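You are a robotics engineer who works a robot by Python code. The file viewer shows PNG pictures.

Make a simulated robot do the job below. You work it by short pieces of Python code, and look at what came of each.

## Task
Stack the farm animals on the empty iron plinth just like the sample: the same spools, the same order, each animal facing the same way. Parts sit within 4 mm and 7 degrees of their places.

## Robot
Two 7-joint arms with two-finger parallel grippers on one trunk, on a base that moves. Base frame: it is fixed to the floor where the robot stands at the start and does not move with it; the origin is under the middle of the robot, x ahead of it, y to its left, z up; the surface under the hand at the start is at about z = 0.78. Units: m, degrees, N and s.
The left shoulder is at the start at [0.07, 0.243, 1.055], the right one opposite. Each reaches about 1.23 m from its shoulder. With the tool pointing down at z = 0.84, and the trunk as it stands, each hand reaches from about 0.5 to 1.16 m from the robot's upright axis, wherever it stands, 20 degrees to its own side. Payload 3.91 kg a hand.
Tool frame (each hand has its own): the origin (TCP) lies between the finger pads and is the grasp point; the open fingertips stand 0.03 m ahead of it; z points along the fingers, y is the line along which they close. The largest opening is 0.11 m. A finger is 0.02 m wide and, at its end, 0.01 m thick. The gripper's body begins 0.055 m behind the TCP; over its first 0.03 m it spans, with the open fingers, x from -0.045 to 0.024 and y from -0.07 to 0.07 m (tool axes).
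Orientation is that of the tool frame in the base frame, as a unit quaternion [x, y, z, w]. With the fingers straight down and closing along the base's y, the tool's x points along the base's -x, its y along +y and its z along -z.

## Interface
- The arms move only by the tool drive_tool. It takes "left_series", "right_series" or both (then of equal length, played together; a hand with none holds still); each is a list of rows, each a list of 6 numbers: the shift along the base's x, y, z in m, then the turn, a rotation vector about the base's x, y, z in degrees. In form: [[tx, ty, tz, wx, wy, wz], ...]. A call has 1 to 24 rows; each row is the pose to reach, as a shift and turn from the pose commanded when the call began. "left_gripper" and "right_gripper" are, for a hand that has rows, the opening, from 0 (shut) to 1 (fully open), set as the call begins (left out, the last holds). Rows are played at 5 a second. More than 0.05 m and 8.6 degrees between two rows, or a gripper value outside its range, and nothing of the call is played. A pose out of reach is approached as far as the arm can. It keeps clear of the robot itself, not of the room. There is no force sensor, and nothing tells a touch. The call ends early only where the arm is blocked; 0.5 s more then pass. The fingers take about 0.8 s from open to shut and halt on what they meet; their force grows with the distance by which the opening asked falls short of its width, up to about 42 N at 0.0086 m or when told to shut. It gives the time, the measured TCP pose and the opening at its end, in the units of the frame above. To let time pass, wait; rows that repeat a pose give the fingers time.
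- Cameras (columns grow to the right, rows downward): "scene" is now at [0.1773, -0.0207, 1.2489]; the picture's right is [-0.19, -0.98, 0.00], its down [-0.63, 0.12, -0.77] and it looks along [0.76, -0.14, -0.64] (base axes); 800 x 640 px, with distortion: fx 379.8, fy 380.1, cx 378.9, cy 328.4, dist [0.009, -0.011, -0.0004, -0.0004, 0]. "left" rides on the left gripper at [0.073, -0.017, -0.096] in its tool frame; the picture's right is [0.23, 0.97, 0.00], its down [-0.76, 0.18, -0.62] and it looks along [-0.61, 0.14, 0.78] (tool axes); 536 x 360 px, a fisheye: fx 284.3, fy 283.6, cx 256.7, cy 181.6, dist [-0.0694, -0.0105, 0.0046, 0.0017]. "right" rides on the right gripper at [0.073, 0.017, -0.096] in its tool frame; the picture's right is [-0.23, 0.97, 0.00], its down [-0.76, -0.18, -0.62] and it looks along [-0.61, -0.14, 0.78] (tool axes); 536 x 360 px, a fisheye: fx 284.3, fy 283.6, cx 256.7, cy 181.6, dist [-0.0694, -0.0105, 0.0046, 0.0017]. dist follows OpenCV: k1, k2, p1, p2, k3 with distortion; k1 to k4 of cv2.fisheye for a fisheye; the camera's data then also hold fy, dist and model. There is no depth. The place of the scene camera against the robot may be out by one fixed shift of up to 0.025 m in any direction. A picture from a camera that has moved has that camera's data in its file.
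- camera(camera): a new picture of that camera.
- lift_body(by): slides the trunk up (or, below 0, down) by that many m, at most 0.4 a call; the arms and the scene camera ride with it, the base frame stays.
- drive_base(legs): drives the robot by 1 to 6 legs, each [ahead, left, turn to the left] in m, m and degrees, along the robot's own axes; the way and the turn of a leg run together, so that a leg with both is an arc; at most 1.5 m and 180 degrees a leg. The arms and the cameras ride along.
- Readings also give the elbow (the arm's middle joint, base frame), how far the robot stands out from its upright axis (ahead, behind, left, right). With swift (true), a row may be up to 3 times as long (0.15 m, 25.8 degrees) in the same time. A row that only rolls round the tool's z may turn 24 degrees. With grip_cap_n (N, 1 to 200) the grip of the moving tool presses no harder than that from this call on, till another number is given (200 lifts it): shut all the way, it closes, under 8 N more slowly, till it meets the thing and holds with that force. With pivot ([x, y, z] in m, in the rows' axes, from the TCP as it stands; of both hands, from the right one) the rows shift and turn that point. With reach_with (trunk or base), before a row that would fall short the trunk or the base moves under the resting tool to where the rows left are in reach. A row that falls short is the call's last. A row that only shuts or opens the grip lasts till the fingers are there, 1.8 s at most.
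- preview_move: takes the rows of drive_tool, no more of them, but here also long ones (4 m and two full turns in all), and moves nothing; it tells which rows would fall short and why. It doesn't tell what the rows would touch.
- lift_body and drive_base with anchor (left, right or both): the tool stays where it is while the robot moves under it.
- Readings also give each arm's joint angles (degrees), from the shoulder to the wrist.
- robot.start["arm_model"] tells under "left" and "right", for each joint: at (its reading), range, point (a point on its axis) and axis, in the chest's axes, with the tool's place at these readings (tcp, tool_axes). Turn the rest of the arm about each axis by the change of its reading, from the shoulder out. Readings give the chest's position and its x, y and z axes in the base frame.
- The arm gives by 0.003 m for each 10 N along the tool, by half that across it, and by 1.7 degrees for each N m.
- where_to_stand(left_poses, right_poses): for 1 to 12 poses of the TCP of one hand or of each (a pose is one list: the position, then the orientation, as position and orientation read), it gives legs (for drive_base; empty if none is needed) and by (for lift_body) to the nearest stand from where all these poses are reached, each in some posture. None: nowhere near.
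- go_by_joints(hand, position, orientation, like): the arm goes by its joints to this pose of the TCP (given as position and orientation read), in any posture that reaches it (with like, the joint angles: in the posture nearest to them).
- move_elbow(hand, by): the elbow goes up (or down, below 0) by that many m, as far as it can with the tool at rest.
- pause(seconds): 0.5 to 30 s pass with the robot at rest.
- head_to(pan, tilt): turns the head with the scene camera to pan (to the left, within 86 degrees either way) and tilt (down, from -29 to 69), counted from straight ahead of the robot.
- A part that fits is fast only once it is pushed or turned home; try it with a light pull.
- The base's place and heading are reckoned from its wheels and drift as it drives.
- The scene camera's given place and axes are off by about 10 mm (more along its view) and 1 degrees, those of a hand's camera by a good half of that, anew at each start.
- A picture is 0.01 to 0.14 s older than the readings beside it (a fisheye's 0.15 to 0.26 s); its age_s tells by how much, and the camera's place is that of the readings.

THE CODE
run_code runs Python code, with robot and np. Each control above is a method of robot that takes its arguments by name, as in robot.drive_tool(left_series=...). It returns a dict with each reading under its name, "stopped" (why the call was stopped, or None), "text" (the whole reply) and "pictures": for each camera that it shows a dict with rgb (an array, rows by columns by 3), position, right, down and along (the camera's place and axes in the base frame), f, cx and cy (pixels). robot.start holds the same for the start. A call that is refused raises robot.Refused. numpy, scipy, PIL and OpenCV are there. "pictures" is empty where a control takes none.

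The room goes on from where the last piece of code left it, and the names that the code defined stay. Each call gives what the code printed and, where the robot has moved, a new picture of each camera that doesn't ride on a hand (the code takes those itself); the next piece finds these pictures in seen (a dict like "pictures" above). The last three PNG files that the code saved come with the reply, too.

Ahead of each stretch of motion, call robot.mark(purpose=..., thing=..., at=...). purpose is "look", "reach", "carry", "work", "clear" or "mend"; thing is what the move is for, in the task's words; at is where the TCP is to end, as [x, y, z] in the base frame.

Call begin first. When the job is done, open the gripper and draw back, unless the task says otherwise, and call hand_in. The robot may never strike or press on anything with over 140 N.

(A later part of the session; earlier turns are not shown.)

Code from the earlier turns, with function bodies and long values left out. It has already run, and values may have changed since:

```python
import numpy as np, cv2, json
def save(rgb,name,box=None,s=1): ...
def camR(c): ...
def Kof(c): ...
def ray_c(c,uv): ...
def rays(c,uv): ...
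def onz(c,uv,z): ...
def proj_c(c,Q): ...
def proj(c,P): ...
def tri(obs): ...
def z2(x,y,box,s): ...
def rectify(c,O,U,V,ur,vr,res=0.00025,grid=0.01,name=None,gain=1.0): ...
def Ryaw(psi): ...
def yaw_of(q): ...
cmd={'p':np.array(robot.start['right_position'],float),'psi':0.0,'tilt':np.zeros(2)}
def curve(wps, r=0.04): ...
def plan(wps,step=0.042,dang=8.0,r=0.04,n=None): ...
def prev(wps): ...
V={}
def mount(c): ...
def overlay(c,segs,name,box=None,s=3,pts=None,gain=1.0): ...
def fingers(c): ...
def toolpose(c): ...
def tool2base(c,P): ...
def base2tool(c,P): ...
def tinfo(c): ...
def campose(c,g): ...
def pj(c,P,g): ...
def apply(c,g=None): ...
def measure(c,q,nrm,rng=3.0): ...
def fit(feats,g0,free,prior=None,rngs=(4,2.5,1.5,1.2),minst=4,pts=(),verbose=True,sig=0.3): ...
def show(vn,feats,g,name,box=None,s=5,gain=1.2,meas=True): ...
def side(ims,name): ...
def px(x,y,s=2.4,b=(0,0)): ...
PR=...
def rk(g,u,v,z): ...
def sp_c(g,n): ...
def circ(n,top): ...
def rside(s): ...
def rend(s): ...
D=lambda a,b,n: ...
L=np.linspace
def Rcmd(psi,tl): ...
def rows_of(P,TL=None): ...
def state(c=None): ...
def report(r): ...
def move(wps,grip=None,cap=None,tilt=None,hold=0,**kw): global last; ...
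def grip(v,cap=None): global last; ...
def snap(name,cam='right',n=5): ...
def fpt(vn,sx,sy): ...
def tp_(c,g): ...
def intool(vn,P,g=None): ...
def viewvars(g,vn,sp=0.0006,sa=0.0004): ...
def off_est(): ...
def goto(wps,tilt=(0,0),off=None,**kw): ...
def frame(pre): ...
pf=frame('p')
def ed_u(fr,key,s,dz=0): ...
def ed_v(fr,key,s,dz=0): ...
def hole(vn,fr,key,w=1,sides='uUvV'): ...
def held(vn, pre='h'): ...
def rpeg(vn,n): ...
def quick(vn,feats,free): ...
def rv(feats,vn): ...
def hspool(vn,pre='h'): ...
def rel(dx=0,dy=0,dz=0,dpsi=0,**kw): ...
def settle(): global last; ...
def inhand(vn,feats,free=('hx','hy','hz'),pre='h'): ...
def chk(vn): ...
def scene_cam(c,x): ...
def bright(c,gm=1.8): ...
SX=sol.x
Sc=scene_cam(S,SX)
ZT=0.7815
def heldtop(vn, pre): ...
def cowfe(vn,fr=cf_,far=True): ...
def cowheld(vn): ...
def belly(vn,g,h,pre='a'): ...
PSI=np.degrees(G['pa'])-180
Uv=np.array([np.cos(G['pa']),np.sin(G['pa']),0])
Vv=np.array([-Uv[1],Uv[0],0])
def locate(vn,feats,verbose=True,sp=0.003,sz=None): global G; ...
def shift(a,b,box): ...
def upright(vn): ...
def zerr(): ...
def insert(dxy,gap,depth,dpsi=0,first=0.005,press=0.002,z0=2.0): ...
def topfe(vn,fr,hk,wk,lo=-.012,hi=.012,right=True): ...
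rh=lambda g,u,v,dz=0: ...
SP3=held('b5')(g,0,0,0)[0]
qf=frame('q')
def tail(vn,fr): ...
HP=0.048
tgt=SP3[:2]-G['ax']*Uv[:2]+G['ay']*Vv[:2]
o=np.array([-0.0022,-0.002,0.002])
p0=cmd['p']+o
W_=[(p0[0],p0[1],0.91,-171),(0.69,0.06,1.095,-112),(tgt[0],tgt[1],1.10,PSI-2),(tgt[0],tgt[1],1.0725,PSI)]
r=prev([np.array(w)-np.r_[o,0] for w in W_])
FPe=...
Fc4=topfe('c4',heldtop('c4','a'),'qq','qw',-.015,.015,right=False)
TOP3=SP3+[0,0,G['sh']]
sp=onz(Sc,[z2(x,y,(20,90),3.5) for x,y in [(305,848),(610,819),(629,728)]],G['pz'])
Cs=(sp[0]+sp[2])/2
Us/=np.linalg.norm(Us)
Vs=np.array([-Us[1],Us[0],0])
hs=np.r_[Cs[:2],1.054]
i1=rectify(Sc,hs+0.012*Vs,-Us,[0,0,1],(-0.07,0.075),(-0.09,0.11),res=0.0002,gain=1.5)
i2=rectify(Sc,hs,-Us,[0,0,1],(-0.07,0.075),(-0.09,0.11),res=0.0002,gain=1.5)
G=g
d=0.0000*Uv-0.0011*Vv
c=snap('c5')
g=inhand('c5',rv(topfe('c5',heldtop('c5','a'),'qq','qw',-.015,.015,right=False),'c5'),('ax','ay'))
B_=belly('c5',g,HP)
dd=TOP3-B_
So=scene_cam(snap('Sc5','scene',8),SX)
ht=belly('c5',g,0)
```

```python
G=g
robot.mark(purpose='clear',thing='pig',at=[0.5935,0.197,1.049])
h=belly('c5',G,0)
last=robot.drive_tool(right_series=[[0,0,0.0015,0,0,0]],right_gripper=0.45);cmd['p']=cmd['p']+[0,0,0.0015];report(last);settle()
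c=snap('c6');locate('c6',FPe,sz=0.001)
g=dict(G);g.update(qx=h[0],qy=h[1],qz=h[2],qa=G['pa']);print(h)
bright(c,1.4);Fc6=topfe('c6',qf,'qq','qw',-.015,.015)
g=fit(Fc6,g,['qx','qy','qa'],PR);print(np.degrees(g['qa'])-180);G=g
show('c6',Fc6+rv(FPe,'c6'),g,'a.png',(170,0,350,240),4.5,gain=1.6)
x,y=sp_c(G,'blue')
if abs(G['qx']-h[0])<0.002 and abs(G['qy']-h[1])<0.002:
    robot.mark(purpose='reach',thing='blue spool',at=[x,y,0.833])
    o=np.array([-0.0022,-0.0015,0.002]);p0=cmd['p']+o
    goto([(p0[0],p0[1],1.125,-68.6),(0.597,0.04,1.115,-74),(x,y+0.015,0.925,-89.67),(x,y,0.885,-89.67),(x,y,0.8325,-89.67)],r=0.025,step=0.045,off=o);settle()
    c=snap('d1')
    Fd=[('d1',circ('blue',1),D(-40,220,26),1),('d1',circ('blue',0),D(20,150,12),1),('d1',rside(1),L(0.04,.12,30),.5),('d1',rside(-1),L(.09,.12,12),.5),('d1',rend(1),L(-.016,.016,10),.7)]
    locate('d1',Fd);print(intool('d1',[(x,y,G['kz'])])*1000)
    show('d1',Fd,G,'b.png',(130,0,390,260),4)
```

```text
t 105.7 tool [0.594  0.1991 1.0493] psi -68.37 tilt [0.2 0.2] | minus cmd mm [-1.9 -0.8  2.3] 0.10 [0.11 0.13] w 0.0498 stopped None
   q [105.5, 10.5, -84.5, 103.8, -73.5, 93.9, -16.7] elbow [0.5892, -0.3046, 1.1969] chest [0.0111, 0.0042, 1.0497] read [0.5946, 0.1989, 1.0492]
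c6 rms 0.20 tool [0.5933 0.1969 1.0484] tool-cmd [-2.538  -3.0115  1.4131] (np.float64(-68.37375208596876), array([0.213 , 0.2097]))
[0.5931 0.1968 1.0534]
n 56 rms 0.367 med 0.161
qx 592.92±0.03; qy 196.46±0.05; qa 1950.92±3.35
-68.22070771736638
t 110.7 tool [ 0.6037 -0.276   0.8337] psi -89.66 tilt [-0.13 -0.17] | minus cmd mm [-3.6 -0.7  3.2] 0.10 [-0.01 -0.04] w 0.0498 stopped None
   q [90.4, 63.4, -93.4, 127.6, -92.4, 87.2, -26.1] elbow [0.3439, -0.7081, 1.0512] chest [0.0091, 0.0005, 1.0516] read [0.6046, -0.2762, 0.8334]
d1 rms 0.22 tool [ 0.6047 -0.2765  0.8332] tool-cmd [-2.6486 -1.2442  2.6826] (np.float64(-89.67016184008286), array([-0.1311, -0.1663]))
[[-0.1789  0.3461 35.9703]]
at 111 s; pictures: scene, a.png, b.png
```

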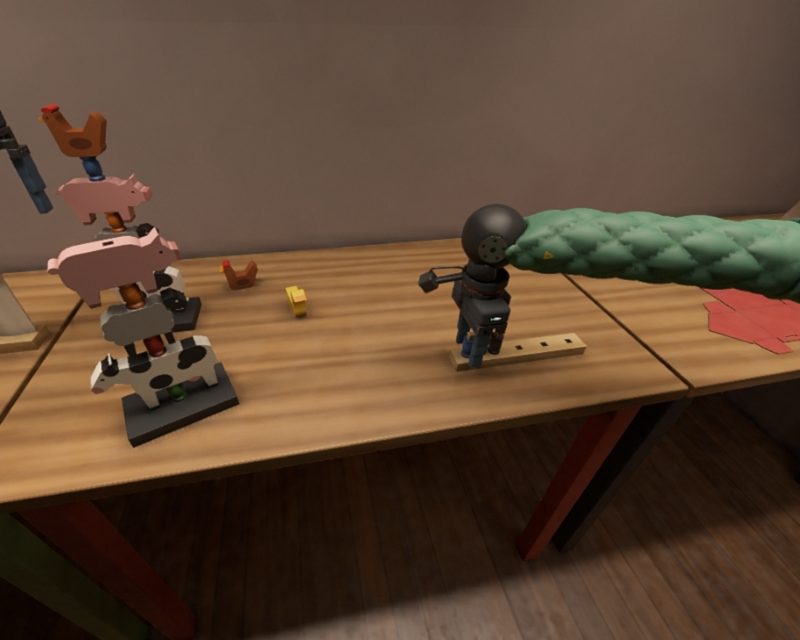

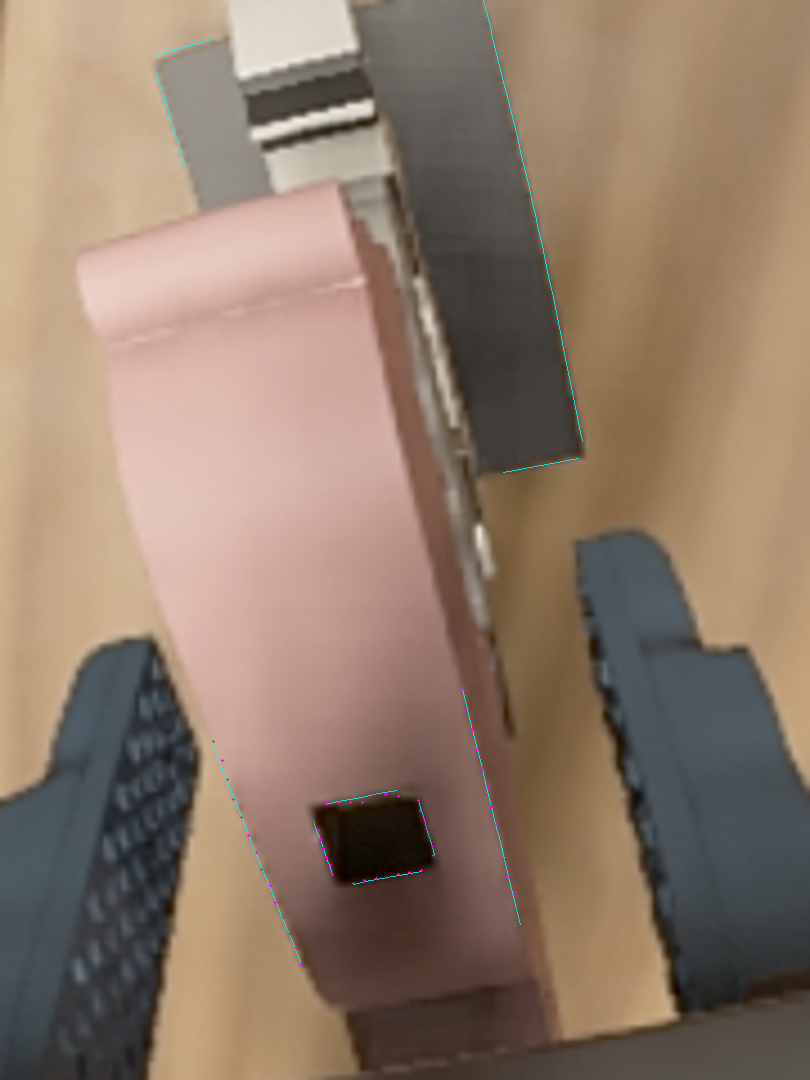

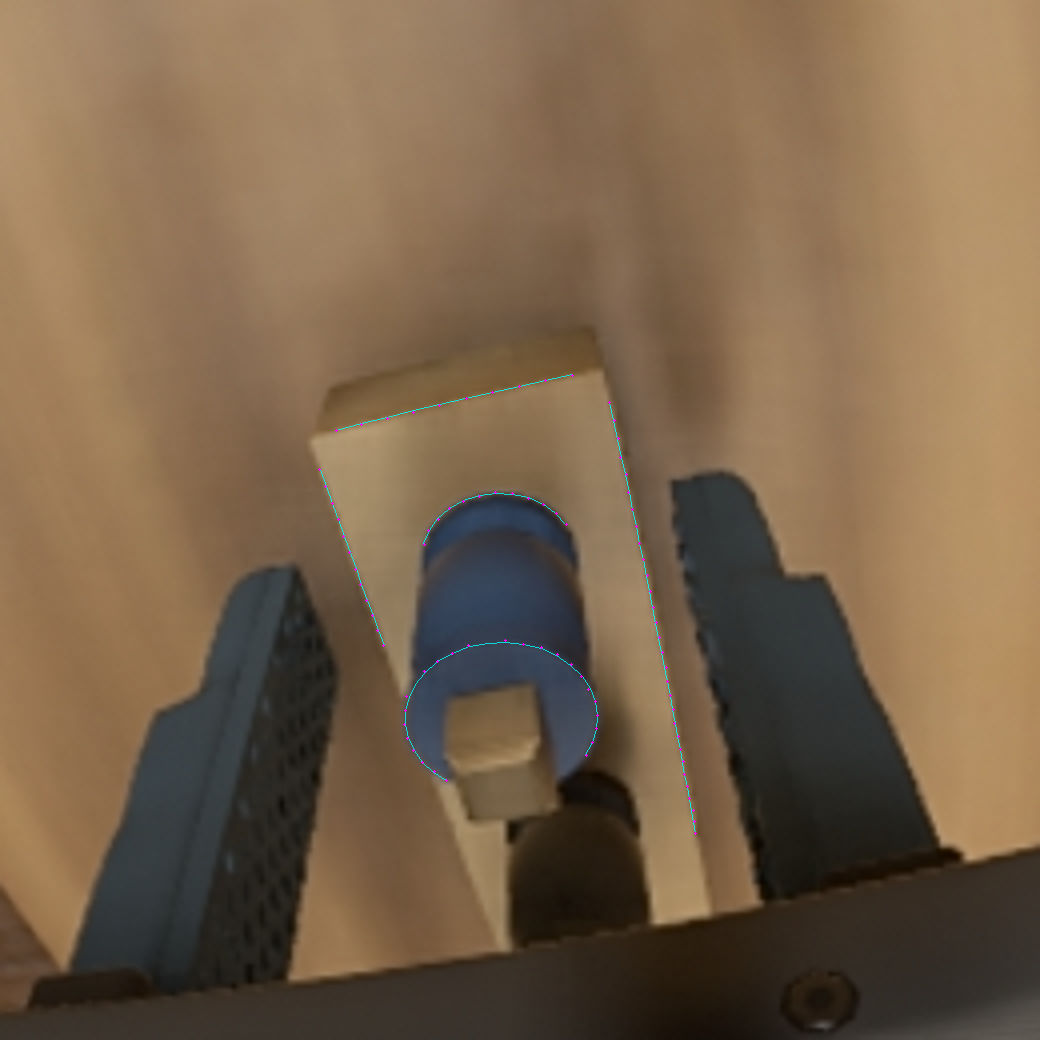

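```python
q=intool('d1',[(x,y,G['kz'])])[0]
grip(0);c=snap('d2')
G.update(hx=q[0],hy=-0.0003,hz=q[2],ha=0.,hb=upright('d1'))
robot.mark(purpose='carry',thing='blue spool',at=[0.593,0.1967,1.089])
tgt=np.array([G['qx'],G['qy']])-G['hx']*Uv[:2]+G['hy']*Vv[:2]
o=np.array([-0.0023,-0.0026,0.002]);p0=cmd['p']+o
W_=[(p0[0],p0[1],0.90,-89.7),(0.598,0.02,1.14,-76),(tgt[0],tgt[1],1.142,PSI),(tgt[0],tgt[1],1.1155,PSI)]
r=prev([np.array(w)-np.r_[o,0] for w in W_]);assert 'every row is in reach' in r['text']
goto(W_,r=0.025,step=0.045,off=o);settle()
c=snap('d3');save(c['rgb'],'a.png',s=2.4)
```

```text
t 112.0 tool [ 0.604  -0.2756  0.8349] psi -89.54 tilt [-0.19 -0.09] | minus cmd mm [-3.3 -0.4  4.4] 0.22 [-0.07  0.05] w 0.0206 stopped None
   q [90.4, 63.3, -93.4, 127.6, -92.3, 87.3, -26.0] elbow [0.3472, -0.7085, 1.0546] chest [0.0092, 0.0005, 1.0516] read [0.6046, -0.2757, 0.8339]
every row is in reach
t 116.3 tool [0.5923 0.1987 1.1179] psi -68.61 tilt [-0.09  0.24] | minus cmd mm [-3.1 -0.6  4.4] 0.17 [-0.15  0.28] w 0.0206 stopped None
   q [109.7, 10.0, -81.7, 100.6, -69.0, 97.4, -18.0] elbow [0.5743, -0.3007, 1.2394] chest [0.0107, 0.0029, 1.0488] read [0.5928, 0.1981, 1.1177]
at 117 s; pictures: scene, a.png
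```

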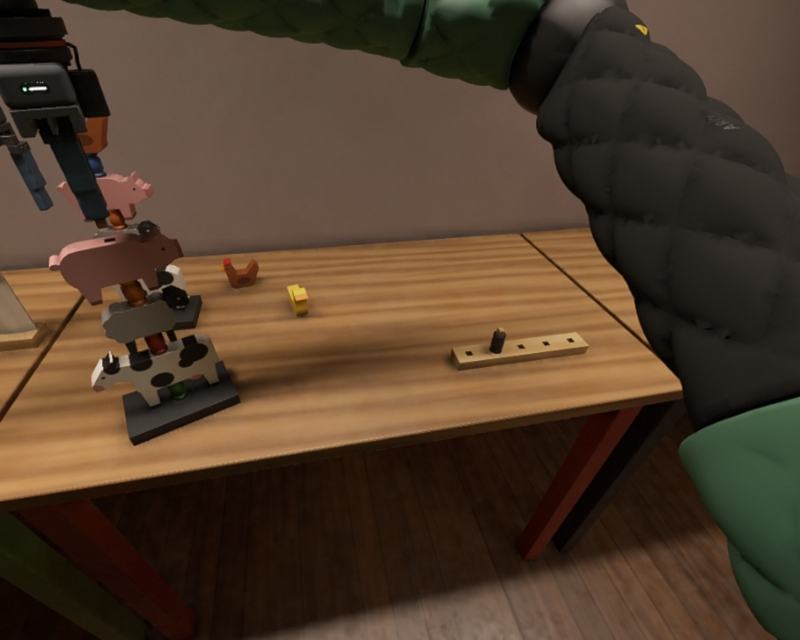

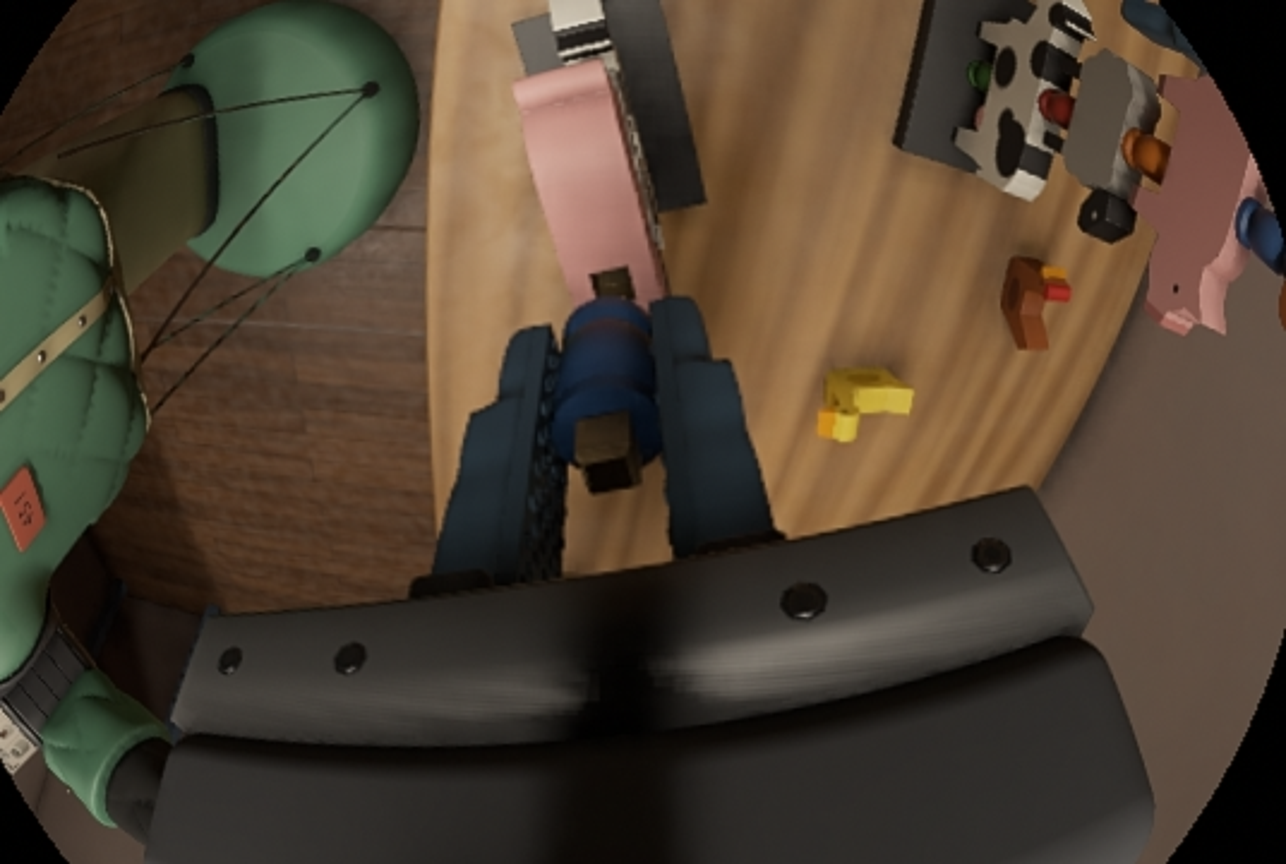

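```python
FPf=[('d3',ed_u(pf,'pw',-1),L(-.07,.07,30),.7),('d3',ed_u(pf,'pw',1),L(.04,.07,10),.7),('d3',ed_v(pf,'pl',1),L(.026,.043,6),.4),('d3',ed_v(pf,'pl',-1),L(-.043,-.02,8),.7)]
locate('d3',FPf,sz=0.001)
Fs=hole('d3',qf,'qq',sides='uUV')+[('d3',ed_u(qf,'qw',1),L(-.003,.025,14),1)]
Fs[0]=Fs[0][:2]+(L(-.001,.004,6),1);Fs[1]=Fs[1][:2]+(L(-.001,.004,6),1)
print(G['qx'],G['qy'])
g=fit(Fs,G,['qx','qy'],PR);G=g
bright(V['d3'],1.4)
g=inhand('d3',hspool('d3'),('hx','hy'));G=g
show('d3',FPf+Fs+hspool('d3')+tail('d3',qf),g,'a.png',(170,0,340,230),5,gain=1.4)
tip=held('d3')(G,0,0,0.011)[0];Hh=qf(G,0,0)[0];print(Hh,'diff',(Hh-tip)*1000,(Hh-tip)@Uv*1000,(Hh-tip)@Vv*1000)
```

```text
d3 rms 0.17 tool [0.5923 0.197  1.1164] tool-cmd [-3.1347 -2.3385  2.8713] (np.float64(-68.60436018472707), array([-0.1226,  0.2445]))
0.592916972249871 0.1964561260610082
n 33 rms 0.3 med 0.184
qx 593.07±0.05; qy 196.67±0.08
d3 in hand {'hx': -0.1, 'hy': -0.32} rms 0.47
[0.5931 0.1967 1.0534] diff [  1.248   -0.0304 -15.9558] -0.48451428316564316 -1.1504821938892906
at 117 s; pictures: a.png
```

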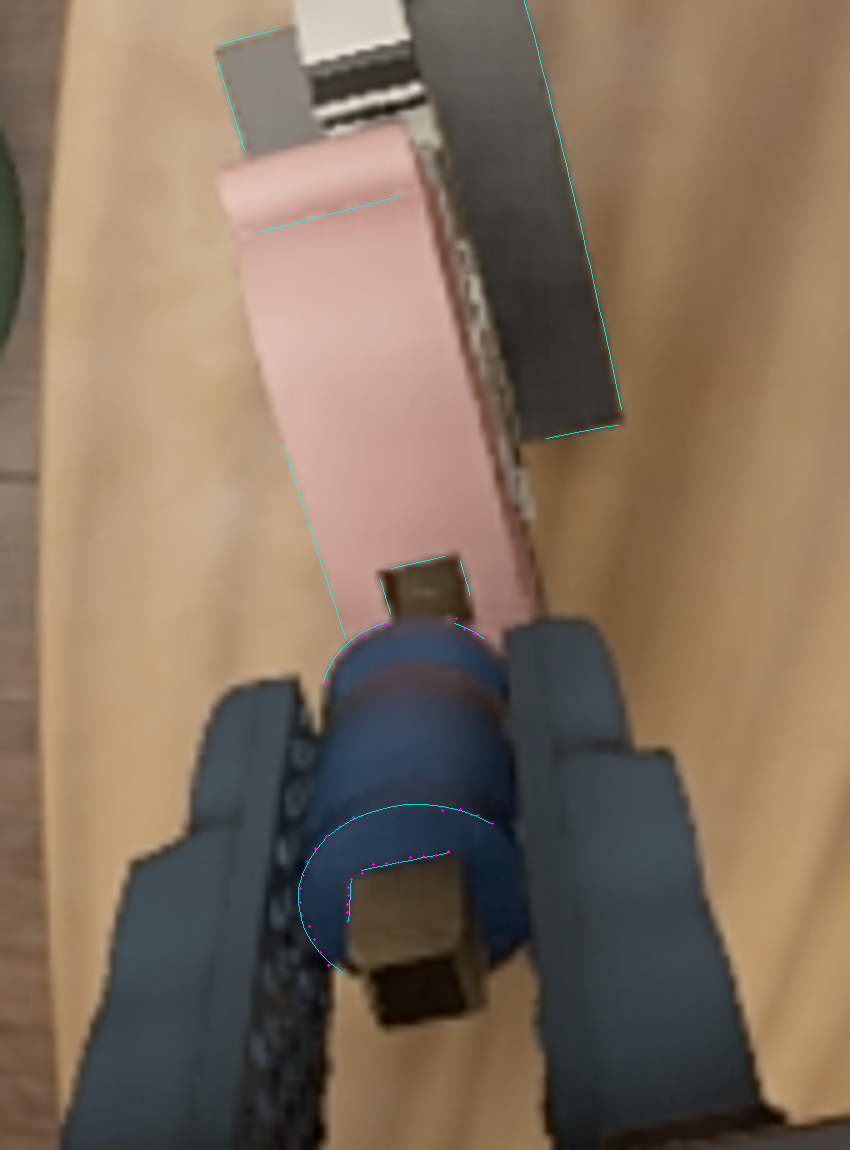

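```python
d=-0.0003*Uv-0.00115*Vv
ok=insert(d[:2],0.016,0.011,dpsi=0.15,z0=3.2,press=0.002);settle()
c=snap('d4');locate('d4',FPf,sz=0.0015);bright(c,1.4);g=inhand('d4',hspool('d4'),('hz',))
foot=held('d4')(G,0,0,0)[0];print('diff',(Hh-foot)*1000)
show('d4',rv(FPf,'d4')+hspool('d4')+tail('d4',qf),G,'a.png',(170,0,340,230),4.5,gain=1.4)
# the hen from the pictures so far
for k in ('U','b3','c4','d3','O','a1'): apply(V[k])
side([overlay(V['O'],[],None,(455,165,525,235),6,gain=1.3),overlay(V['d3'],[],None,(400,95,470,165),6,gain=1.3),overlay(Sc,[],None,(210,250,270,300),7,gain=1.3)],'b.png')
```

```text
t 118.1 tool [0.5947 0.1993 1.0944] psi -68.53 tilt [-0.17  0.27] | minus cmd mm [-1.9 -0.2  1.9] 0.10 [-0.24  0.32] w 0.0206 stopped None
   q [108.4, 10.1, -82.7, 101.5, -70.4, 96.4, -17.8] elbow [0.5784, -0.2996, 1.225] chest [0.0107, 0.003, 1.0488] read [0.5956, 0.1991, 1.0944]
z error after the first part 1.9
t 118.9 tool [0.5943 0.1978 1.0899] psi -68.59 tilt [-0.07  0.24] | minus cmd mm [-2.3 -1.7  5.4] 0.05 [-0.14  0.29] w 0.0206 stopped None
   q [108.0, 10.2, -82.9, 101.9, -70.7, 96.0, -17.6] elbow [0.581, -0.3032, 1.2224] chest [0.0103, 0.0029, 1.049] read [0.5939, 0.1984, 1.0897]
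z error at the end 5.3
d4 rms 0.19 tool [0.5944 0.1965 1.0884] tool-cmd [-2.1815 -3.0139  3.9216] (np.float64(-68.59873179424754), array([-0.0643,  0.2603]))
d4 in hand {'hz': 35.87} rms 0.44
diff [-0.9314  0.4663  0.9942]
at 119 s; pictures: scene, a.png, b.png
```

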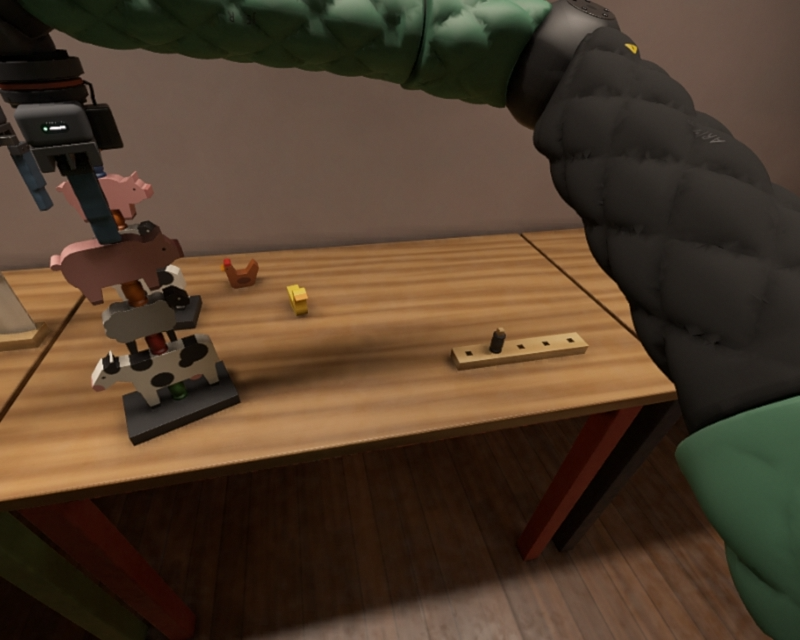

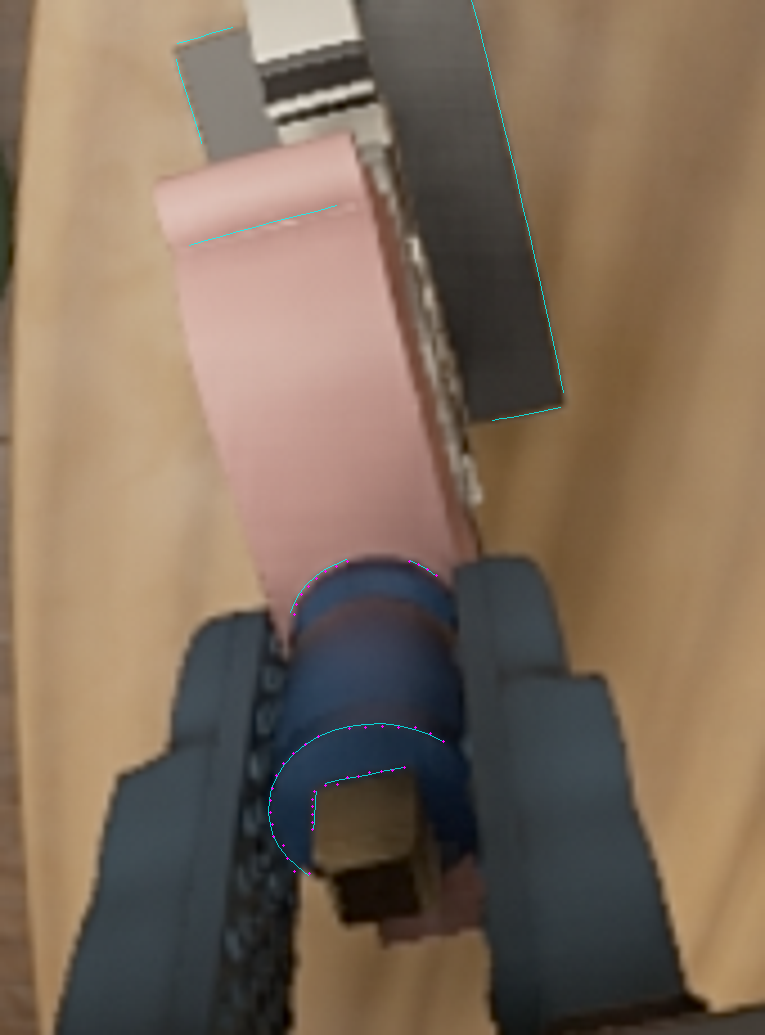

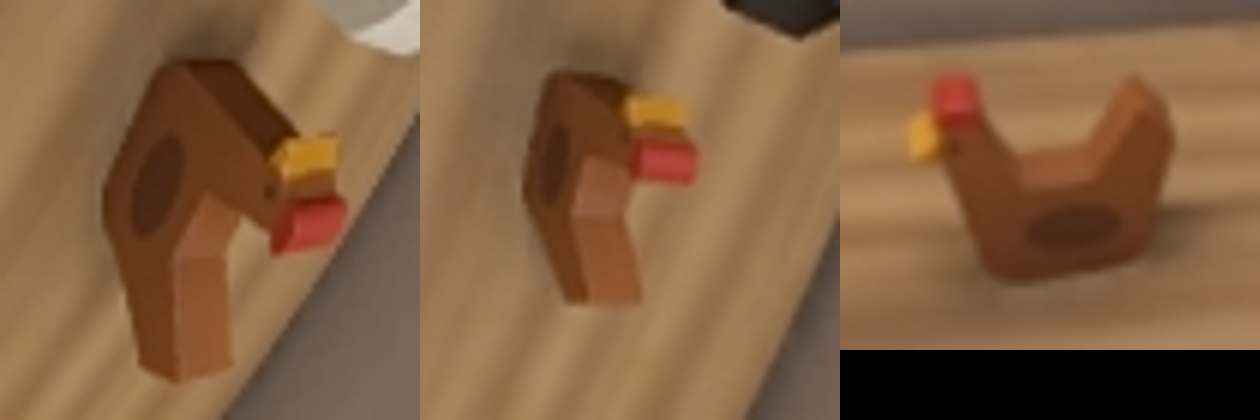

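```python
robot.mark(purpose='clear',thing='blue spool',at=[0.594,0.1967,1.088])
last=robot.drive_tool(right_series=[[-0.0004,0,0.001,0,0,0]],right_gripper=0.45);cmd['p']=cmd['p']+[-0.0004,0,0.001];report(last);settle()
c=snap('d5');locate('d5',FPf,sz=0.001)
bright(c,1.4);g=dict(G);g['hz']=tp_(c,G)[0][2]-foot[2]
g=fit(hspool('d5'),g,['hx','hy'],PR,rngs=(2.5,1.5,1.2));SP4=held('d5')(g,0,0,0)[0];print('spool foot',SP4,foot)
show('d5',hspool('d5')+rv(FPf,'d5')+tail('d5',qf),g,'a.png',(150,0,360,230),4.5,gain=1.5)
HPt={}
for nm,(a,b_,c_) in dict(tailc=((174,260),(153,216),(252,180)),neck=((209,191),(158,156),(182,191)),tailtop=((177,383),(167,304),(297,112))).items():
    P,e=tri([(V['O'],z2(*a,(455,165),6)),(V['d3'],z2(*b_,(400,95),6)),(Sc,z2(*c_,(210,250),7))]);HPt[nm]=P;print(nm,P,e)
d=HPt['neck']-HPt['tailtop'];print(np.degrees(np.arctan2(d[1],d[0])))
W_=[(0.594,0.197,1.165,-68.6),(0.74,0.04,1.12,-74),(0.92,0.05,0.96,-81),(0.928,0.135,0.90,-81),(0.928,0.135,0.817,-81)]
r=prev([np.array(w)-np.r_[o,0] for w in W_])
```

```text
t 120.2 tool [0.5931 0.1975 1.0884] psi -68.54 tilt [-0.2   0.31] | minus cmd mm [-3.1 -2.   2.9] 0.10 [-0.27  0.36] w 0.0498 stopped None
   q [107.9, 10.2, -83.0, 101.9, -70.7, 96.0, -17.6] elbow [0.581, -0.3032, 1.2224] chest [0.0107, 0.003, 1.0488] read [0.5937, 0.1989, 1.0887]
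d5 rms 0.18 tool [0.5943 0.1969 1.0874] tool-cmd [-1.929  -2.5307  1.923 ] (np.float64(-68.54529204092684), array([-0.1949,  0.311 ]))
n 48 rms 0.408 med 0.26
hx -0.50±0.05; hy -1.13±0.05
spool foot [0.5932 0.1959 1.0525] [0.594  0.1962 1.0525]
tailc [0.924  0.1205 0.8126] [array([-0.5, -0.2]), array([-0.1, -0.5]), array([ 0.2, -0.7])]
neck [0.9169 0.1414 0.814 ] [array([-1.1,  0.4]), array([ 0.5, -0.5]), array([-0.1, -0.3])]
tailtop [0.9246 0.1024 0.8354] [array([-0.4, -0.1]), array([-0.2, -0.8]), array([ 0.3, -0.8])]
101.17660674345515
every row is in reach
at 121 s; pictures: scene, a.png
```

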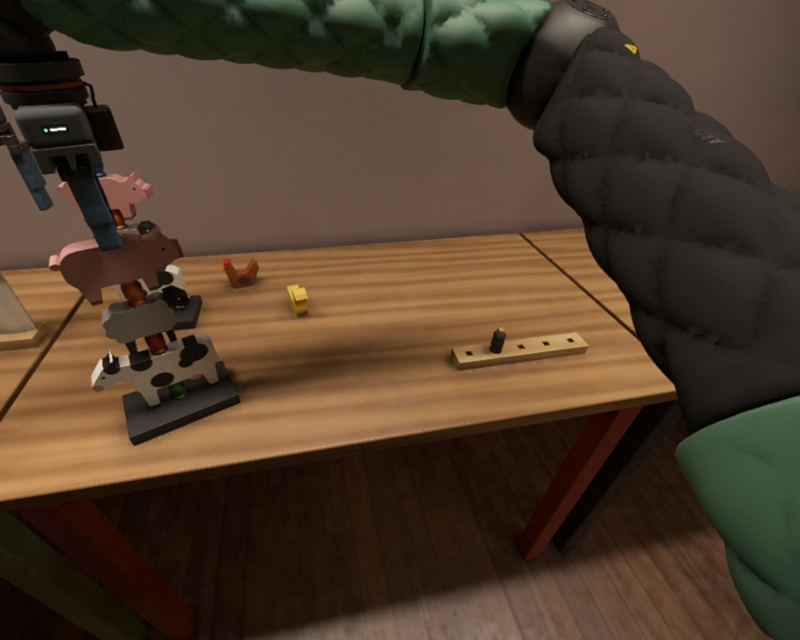

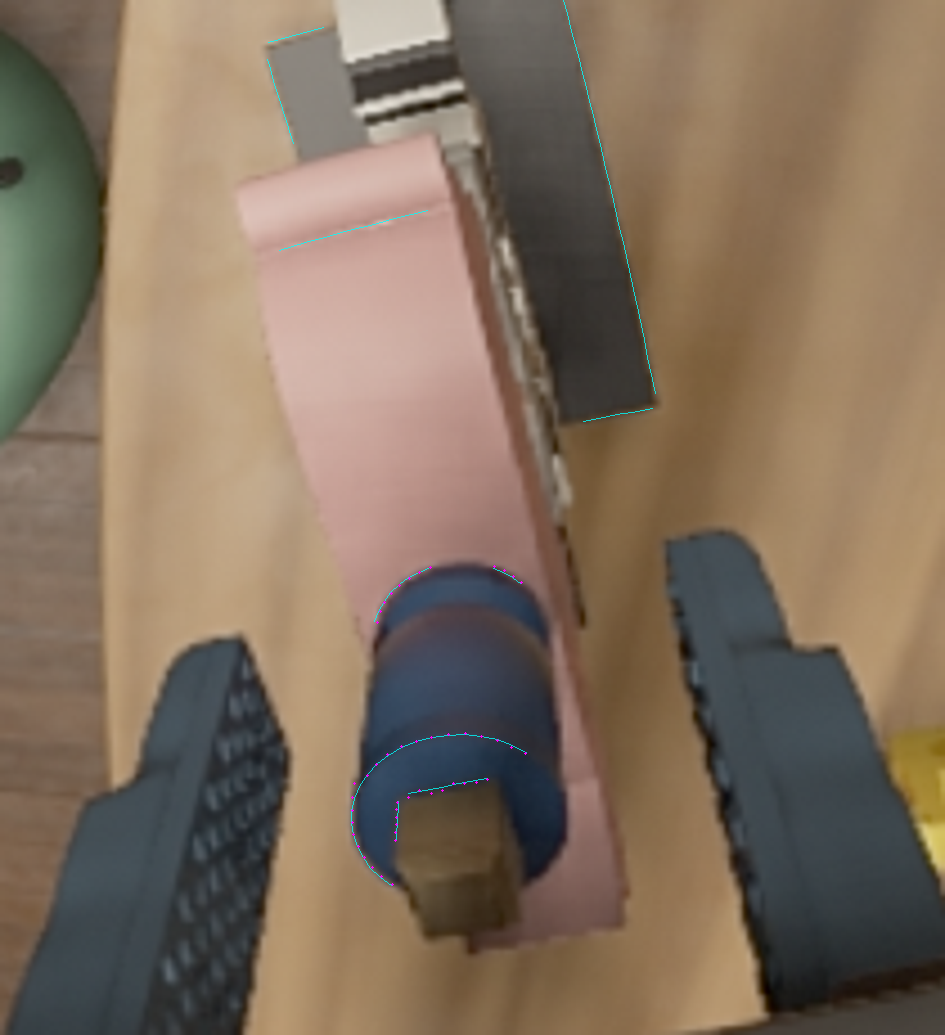

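```python
robot.mark(purpose='reach',thing='hen',at=[0.932,0.135,0.817])
o=np.array([-0.002,-0.002,0.002]);p0=cmd['p']+o
goto([(p0[0],p0[1],1.165,-68.6),(0.74,0.04,1.12,-74),(0.925,0.05,0.96,-79),(0.932,0.132,0.895,-79)],r=0.03,step=0.045,off=o);settle()
c=snap('e1',n=7);save(c['rgb'],'a.png',s=2.4)
save(c['rgb'],'b.png',(205,50,305,170),9)
```

```text
t 124.3 tool [0.9307 0.1338 0.8952] psi -79.23 tilt [ 0.27 -0.03] | minus cmd mm [-3.3 -0.2  2.2] -0.15 [0.01 0.33] w 0.0498 stopped None
   q [93.9, 6.4, -91.5, 62.6, -86.3, 90.0, -44.5] elbow [0.6105, -0.2698, 1.0886] chest [0.0118, 0.0036, 1.0502] read [0.9312, 0.1343, 0.8945]
at 125 s; pictures: scene, a.png, b.png
```

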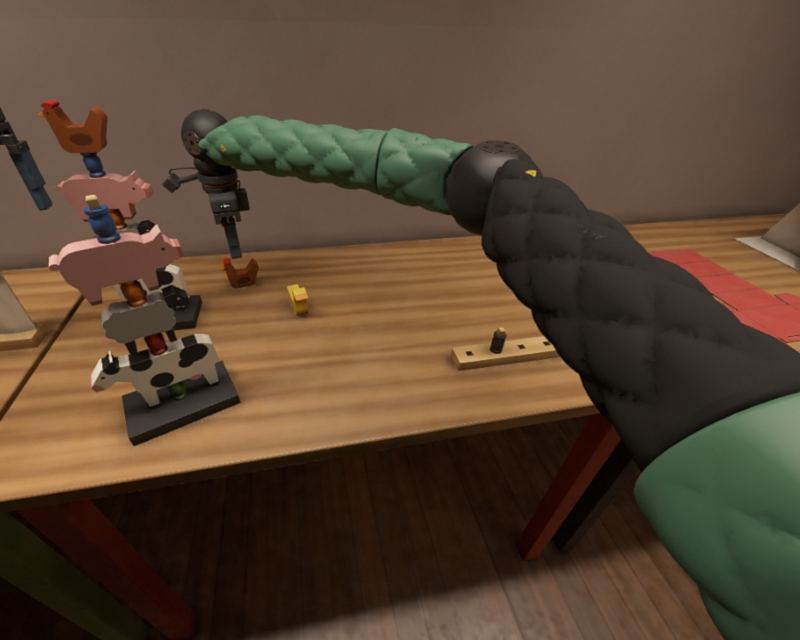

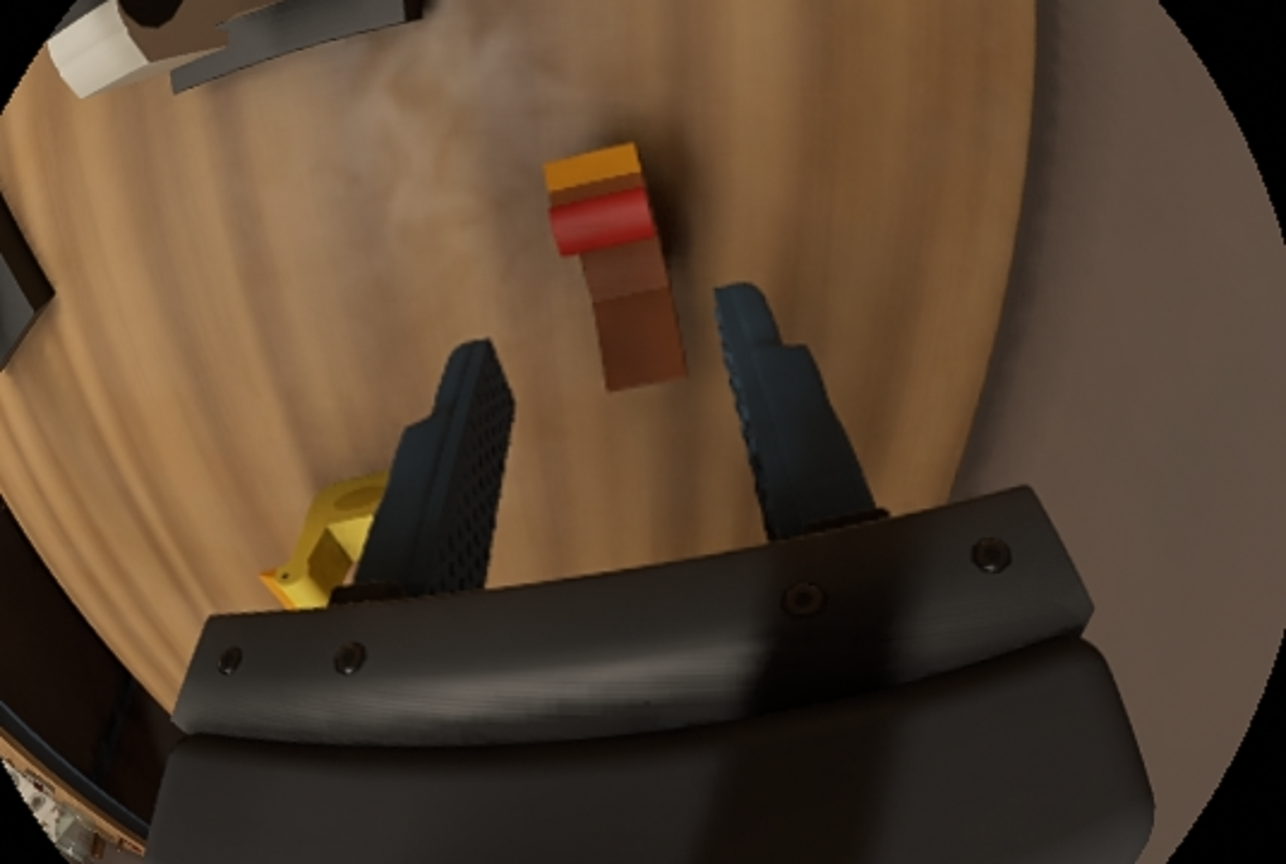

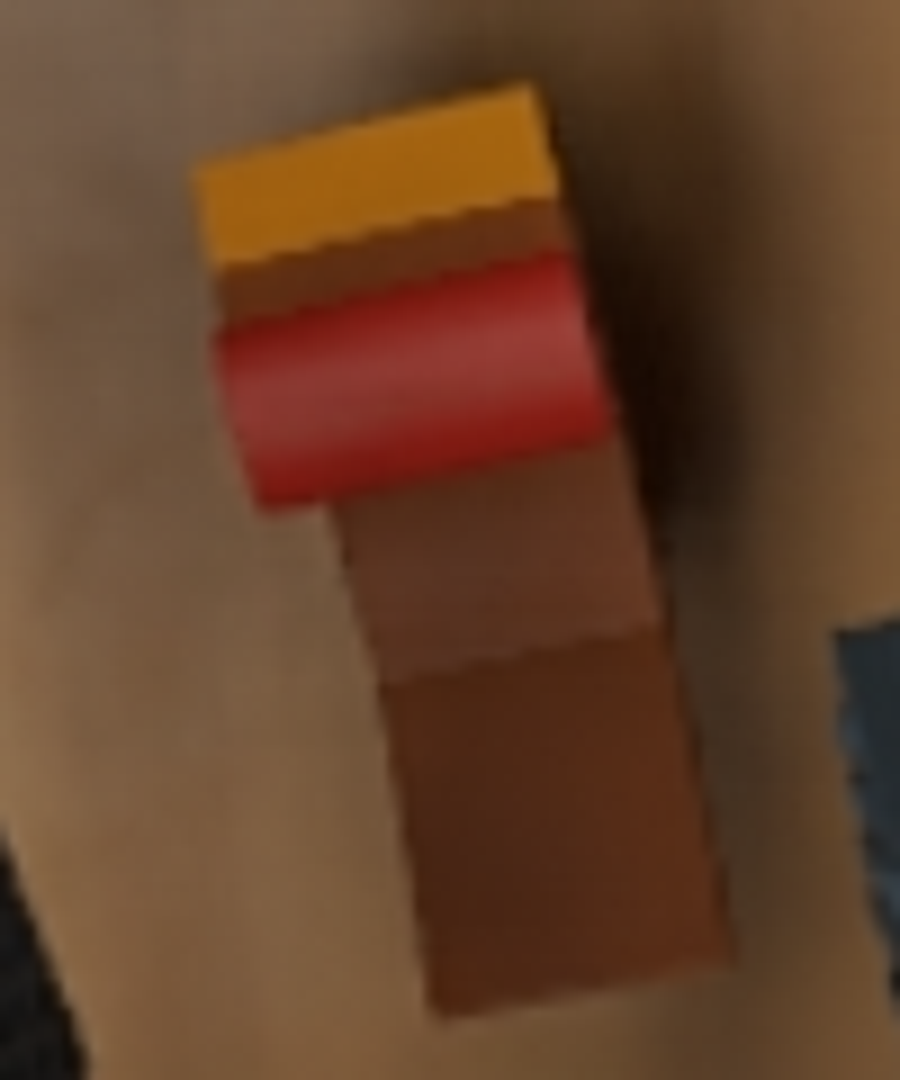

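```python
nf=frame('n');mf=frame('m')
snap('Se1','scene',10)
for k in('S0','SA','SY','Se1'):
    V['c'+k]=scene_cam(V[k],SX);V['c'+k]['name']='c'+k;V['c'+k].pop('sm',None)
g=dict(G)
g.update(mx=Cs[0],my=Cs[1],mz=1.0922,ma=np.arctan2(Us[1],Us[0]),mt=0.,
         b0=0.0265,b1=0.0295,bk=0.0333,t0=-0.0131,t1=-0.0305,r0=-0.027,r1=-0.0375,wu=-0.003,wz=0.0178,wa=0.015,wb=0.0076,sb=0.0112,sf=0.011,bt=0.)
def henside(vn,fr,s=1,spool=True,wing=True,back=True):
    w=0.012*s
    f=[(vn,lambda g,t:fr(g,g['b0']+(g['b1']-g['b0'])*t,w,0.008+0.04*t),L(0.1,.9,14),1),
       (vn,lambda g,t:fr(g,g['t0']+(g['t1']-g['t0'])*t,w,0.0333+0.0207*t),L(0.35,.9,10),1),
       (vn,lambda g,t:fr(g,g['r0']+(g['r1']-g['r0'])*t,-w,0.010+0.036*t),L(0.25,.9,12),1),
       (vn,lambda g,t:fr(g,t,w,0),L(.009,.017,6),1)]
    if back:f+=[(vn,lambda g,t:fr(g,t,w,g['bk']),L(-.01,.004,8),.7)]
    if wing:f+=[(vn,lambda g,t:fr(g,g['wu']+g['wa']*np.cos(t),w,g['wz']+g['wb']*np.sin(t)),D(0,350,30),1)]
    return f
def spoolsil(vn,fr,du='bt'):
    def mk(sg):
        def f(g,t):
            C=fr(g,g[du],0,t);d=C-V[vn]['position'];n=np.c_[-d[:,1],d[:,0],0*t];n/=np.linalg.norm(n,axis=1)[:,None]
            return C+sg*n*g['sb']
        return f
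    return [(vn,mk(s),L(-.021,-.015,8),1) for s in(1,-1)]
res=[];ims=[]
for k in('cS0','cSA','cSY','cSe1'):
    F=henside(k,mf)+spoolsil(k,mf)
    h=fit(F,g,['my','mz','b0','b1','t0','t1','r0','r1','bk','wu','wz','wa','wb','sb'],{},rngs=(3,2,1.5,1.2),minst=2.5);res.append(h)
    ims.append(show(k,F,h,None,(35,100,115,190),6,gain=1.5))
side(ims[:1]+ims[-1:],'a.png')
HK=['b0','b1','t0','t1','r0','r1','bk','wu','wz','wa','wb','sb']
for k in HK: g[k]=float(np.mean([h[k] for h in res]))
print({k:round(g[k]*1000,2) for k in HK})
c=V['e1'];Ve1=viewvars(g,'e1');apply(c,g);bb=(205,50)
print(onz(c,[z2(192,167,bb,9),z2(533,83,bb,9)],ZT+0.0495),onz(c,[z2(380,686,bb,9),z2(664,621,bb,9)],ZT+0.0333),onz(c,[z2(433,1020,bb,9),z2(736,960,bb,9)],ZT+0.054))
G=g
```

```text
n 96 rms 0.069 med 0.051
my 286.98±0.11; mz 1092.10±0.17; b0 25.98±0.29; b1 29.59±0.28; t0 -12.50±0.53; t1 -30.15±0.36; r0 -24.69±0.39; r1 -41.19±0.31; bk 32.93±0.26; wu -3.12±0.17; wz 17.76±0.19; wa 14.70±0.15; wb 7.67±0.11; sb 10.64±0.10
n 96 rms 0.061 med 0.039
my 287.00±0.11; mz 1091.99±0.17; b0 25.96±0.29; b1 29.50±0.28; t0 -12.92±0.53; t1 -29.86±0.36; r0 -24.99±0.39; r1 -41.00±0.31; bk 33.44±0.26; wu -3.16±0.17; wz 17.82±0.19; wa 14.58±0.15; wb 7.86±0.12; sb 10.67±0.10
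n 96 rms 0.061 med 0.037
my 286.90±0.11; mz 1091.95±0.17; b0 26.01±0.29; b1 29.53±0.28; t0 -12.67±0.52; t1 -29.88±0.36; r0 -24.90±0.38; r1 -40.94±0.31; bk 33.26±0.25; wu -3.12±0.17; wz 17.85±0.19; wa 14.63±0.14; wb 7.84±0.11; sb 10.67±0.10
n 96 rms 0.064 med 0.036
my 286.91±0.11; mz 1092.15±0.17; b0 26.06±0.29; b1 29.53±0.28; t0 -12.85±0.52; t1 -30.08±0.36; r0 -25.21±0.38; r1 -40.93±0.31; bk 33.01±0.25; wu -3.13±0.17; wz 17.61±0.19; wa 14.67±0.14; wb 7.81±0.11; sb 10.67±0.10
{'b0': 26.0, 'b1': 29.53, 't0': -12.73, 't1': -29.99, 'r0': -24.95, 'r1': -41.02, 'bk': 33.16, 'wu': -3.13, 'wz': 17.76, 'wa': 14.65, 'wb': 7.8, 'sb': 10.66}
[[0.9165 0.1689 0.831 ]
 [0.9394 0.1734 0.831 ]] [[0.9257 0.1201 0.8148]
 [0.9484 0.1248 0.8148]] [[0.9289 0.1015 0.8355]
 [0.9521 0.1058 0.8355]]
at 125 s; pictures: a.png
```

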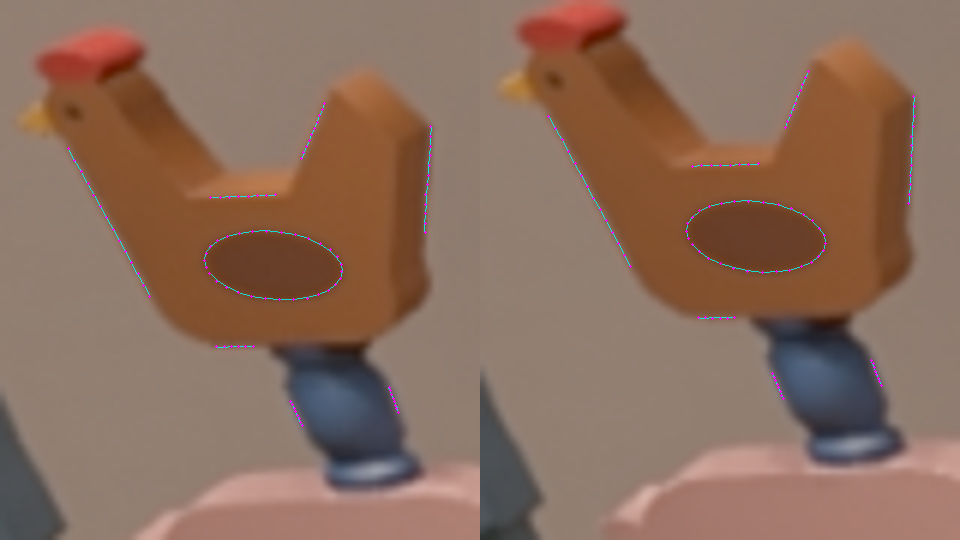

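```python
g=dict(G);g.update(nx=0.9347,ny=0.135,nz=ZT,na=np.radians(100.5),nw=0.0119,k0=0.0367,k0z=0.0495,k1=0.0298,k1z=0.0535,tt=-0.030,ttz=0.054,tc=-0.0127,tcz=0.0332)
def hentop(vn,fr,right=True,top=True):
    t=L(-.009,.009,10)
    f=[(vn,lambda g,t:fr(g,g['k0'],t,g['k0z']),t,1),(vn,lambda g,t:fr(g,g['k1'],t,g['k1z']),t,1),(vn,lambda g,t:fr(g,g['tc'],t,g['tcz']),t,1)]
    if top:f+=[(vn,lambda g,t:fr(g,g['tt'],t,g['ttz']),t,1)]
    for s in(1,-1):
        f+=[(vn,(lambda s:lambda g,t:fr(g,g['k0']+(g['k1']-g['k0'])*t,s*g['nw'],g['k0z']+(g['k1z']-g['k0z'])*t))(s),L(.2,.8,5),1)]
        if s==1 or right:
            f+=[(vn,(lambda s:lambda g,t:fr(g,g['tc']+(g['tt']-g['tc'])*t,s*g['nw'],g['tcz']+(g['ttz']-g['tcz'])*t))(s),L(.1,.9 if top else .5,10),1),
                (vn,(lambda s:lambda g,t:fr(g,t,s*g['nw'],g['tcz']))(s),L(-.011,0,6),1)]
    return f
Fe1=hentop('e1',nf)
g=fit(Fe1,g,['nx','ny','na','nw','k0','k1','tt'],PR,minst=3);print(np.degrees(g['na'])-180);G=g
i1=show('e1',Fe1,g,None,(205,50,305,170),6,gain=1.5)
ps=np.degrees(g['na'])-180
assert abs(ps+79.5)<3 and abs(g['nx']-0.9347)<0.003 and abs(g['ny']-0.135)<0.003
o=tp_(V['e1'],g)[0]-cmd['p'];print(o)
goto([(g['nx'],g['ny'],0.87,ps),(g['nx'],g['ny'],0.8175,ps)],off=o,step=0.028,r=0.015);settle()
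c=snap('e2',n=7);g=dict(G);Ve2=viewvars(g,'e2');Fe2=hentop('e2',nf,top=False)
side([i1,show('e2',Fe2,g,None,(170,50,330,250),4.5,gain=1.5,meas=False)],'a.png');G=g
```

```text
n 82 rms 0.271 med 0.143
nx 934.56±0.04; ny 134.86±0.10; na 1751.04±1.43; nw 11.68±0.04; k0 36.83±0.12; k1 30.15±0.12; tt -32.05±0.13
-79.67294985431245
[-0.0028 -0.0009  0.0016]
t 126.3 tool [0.9341 0.1329 0.8181] psi -79.20 tilt [-0.26 -0.28] | minus cmd mm [-3.2 -2.9  2.3] 0.35 [-0.18  0.01] w 0.0498 stopped None
   q [90.0, 5.9, -93.8, 61.8, -89.0, 86.2, -44.8] elbow [0.6143, -0.2604, 1.0456] chest [0.0117, 0.0034, 1.0502] read [0.9341, 0.1342, 0.8186]
at 127 s; pictures: scene, a.png
```

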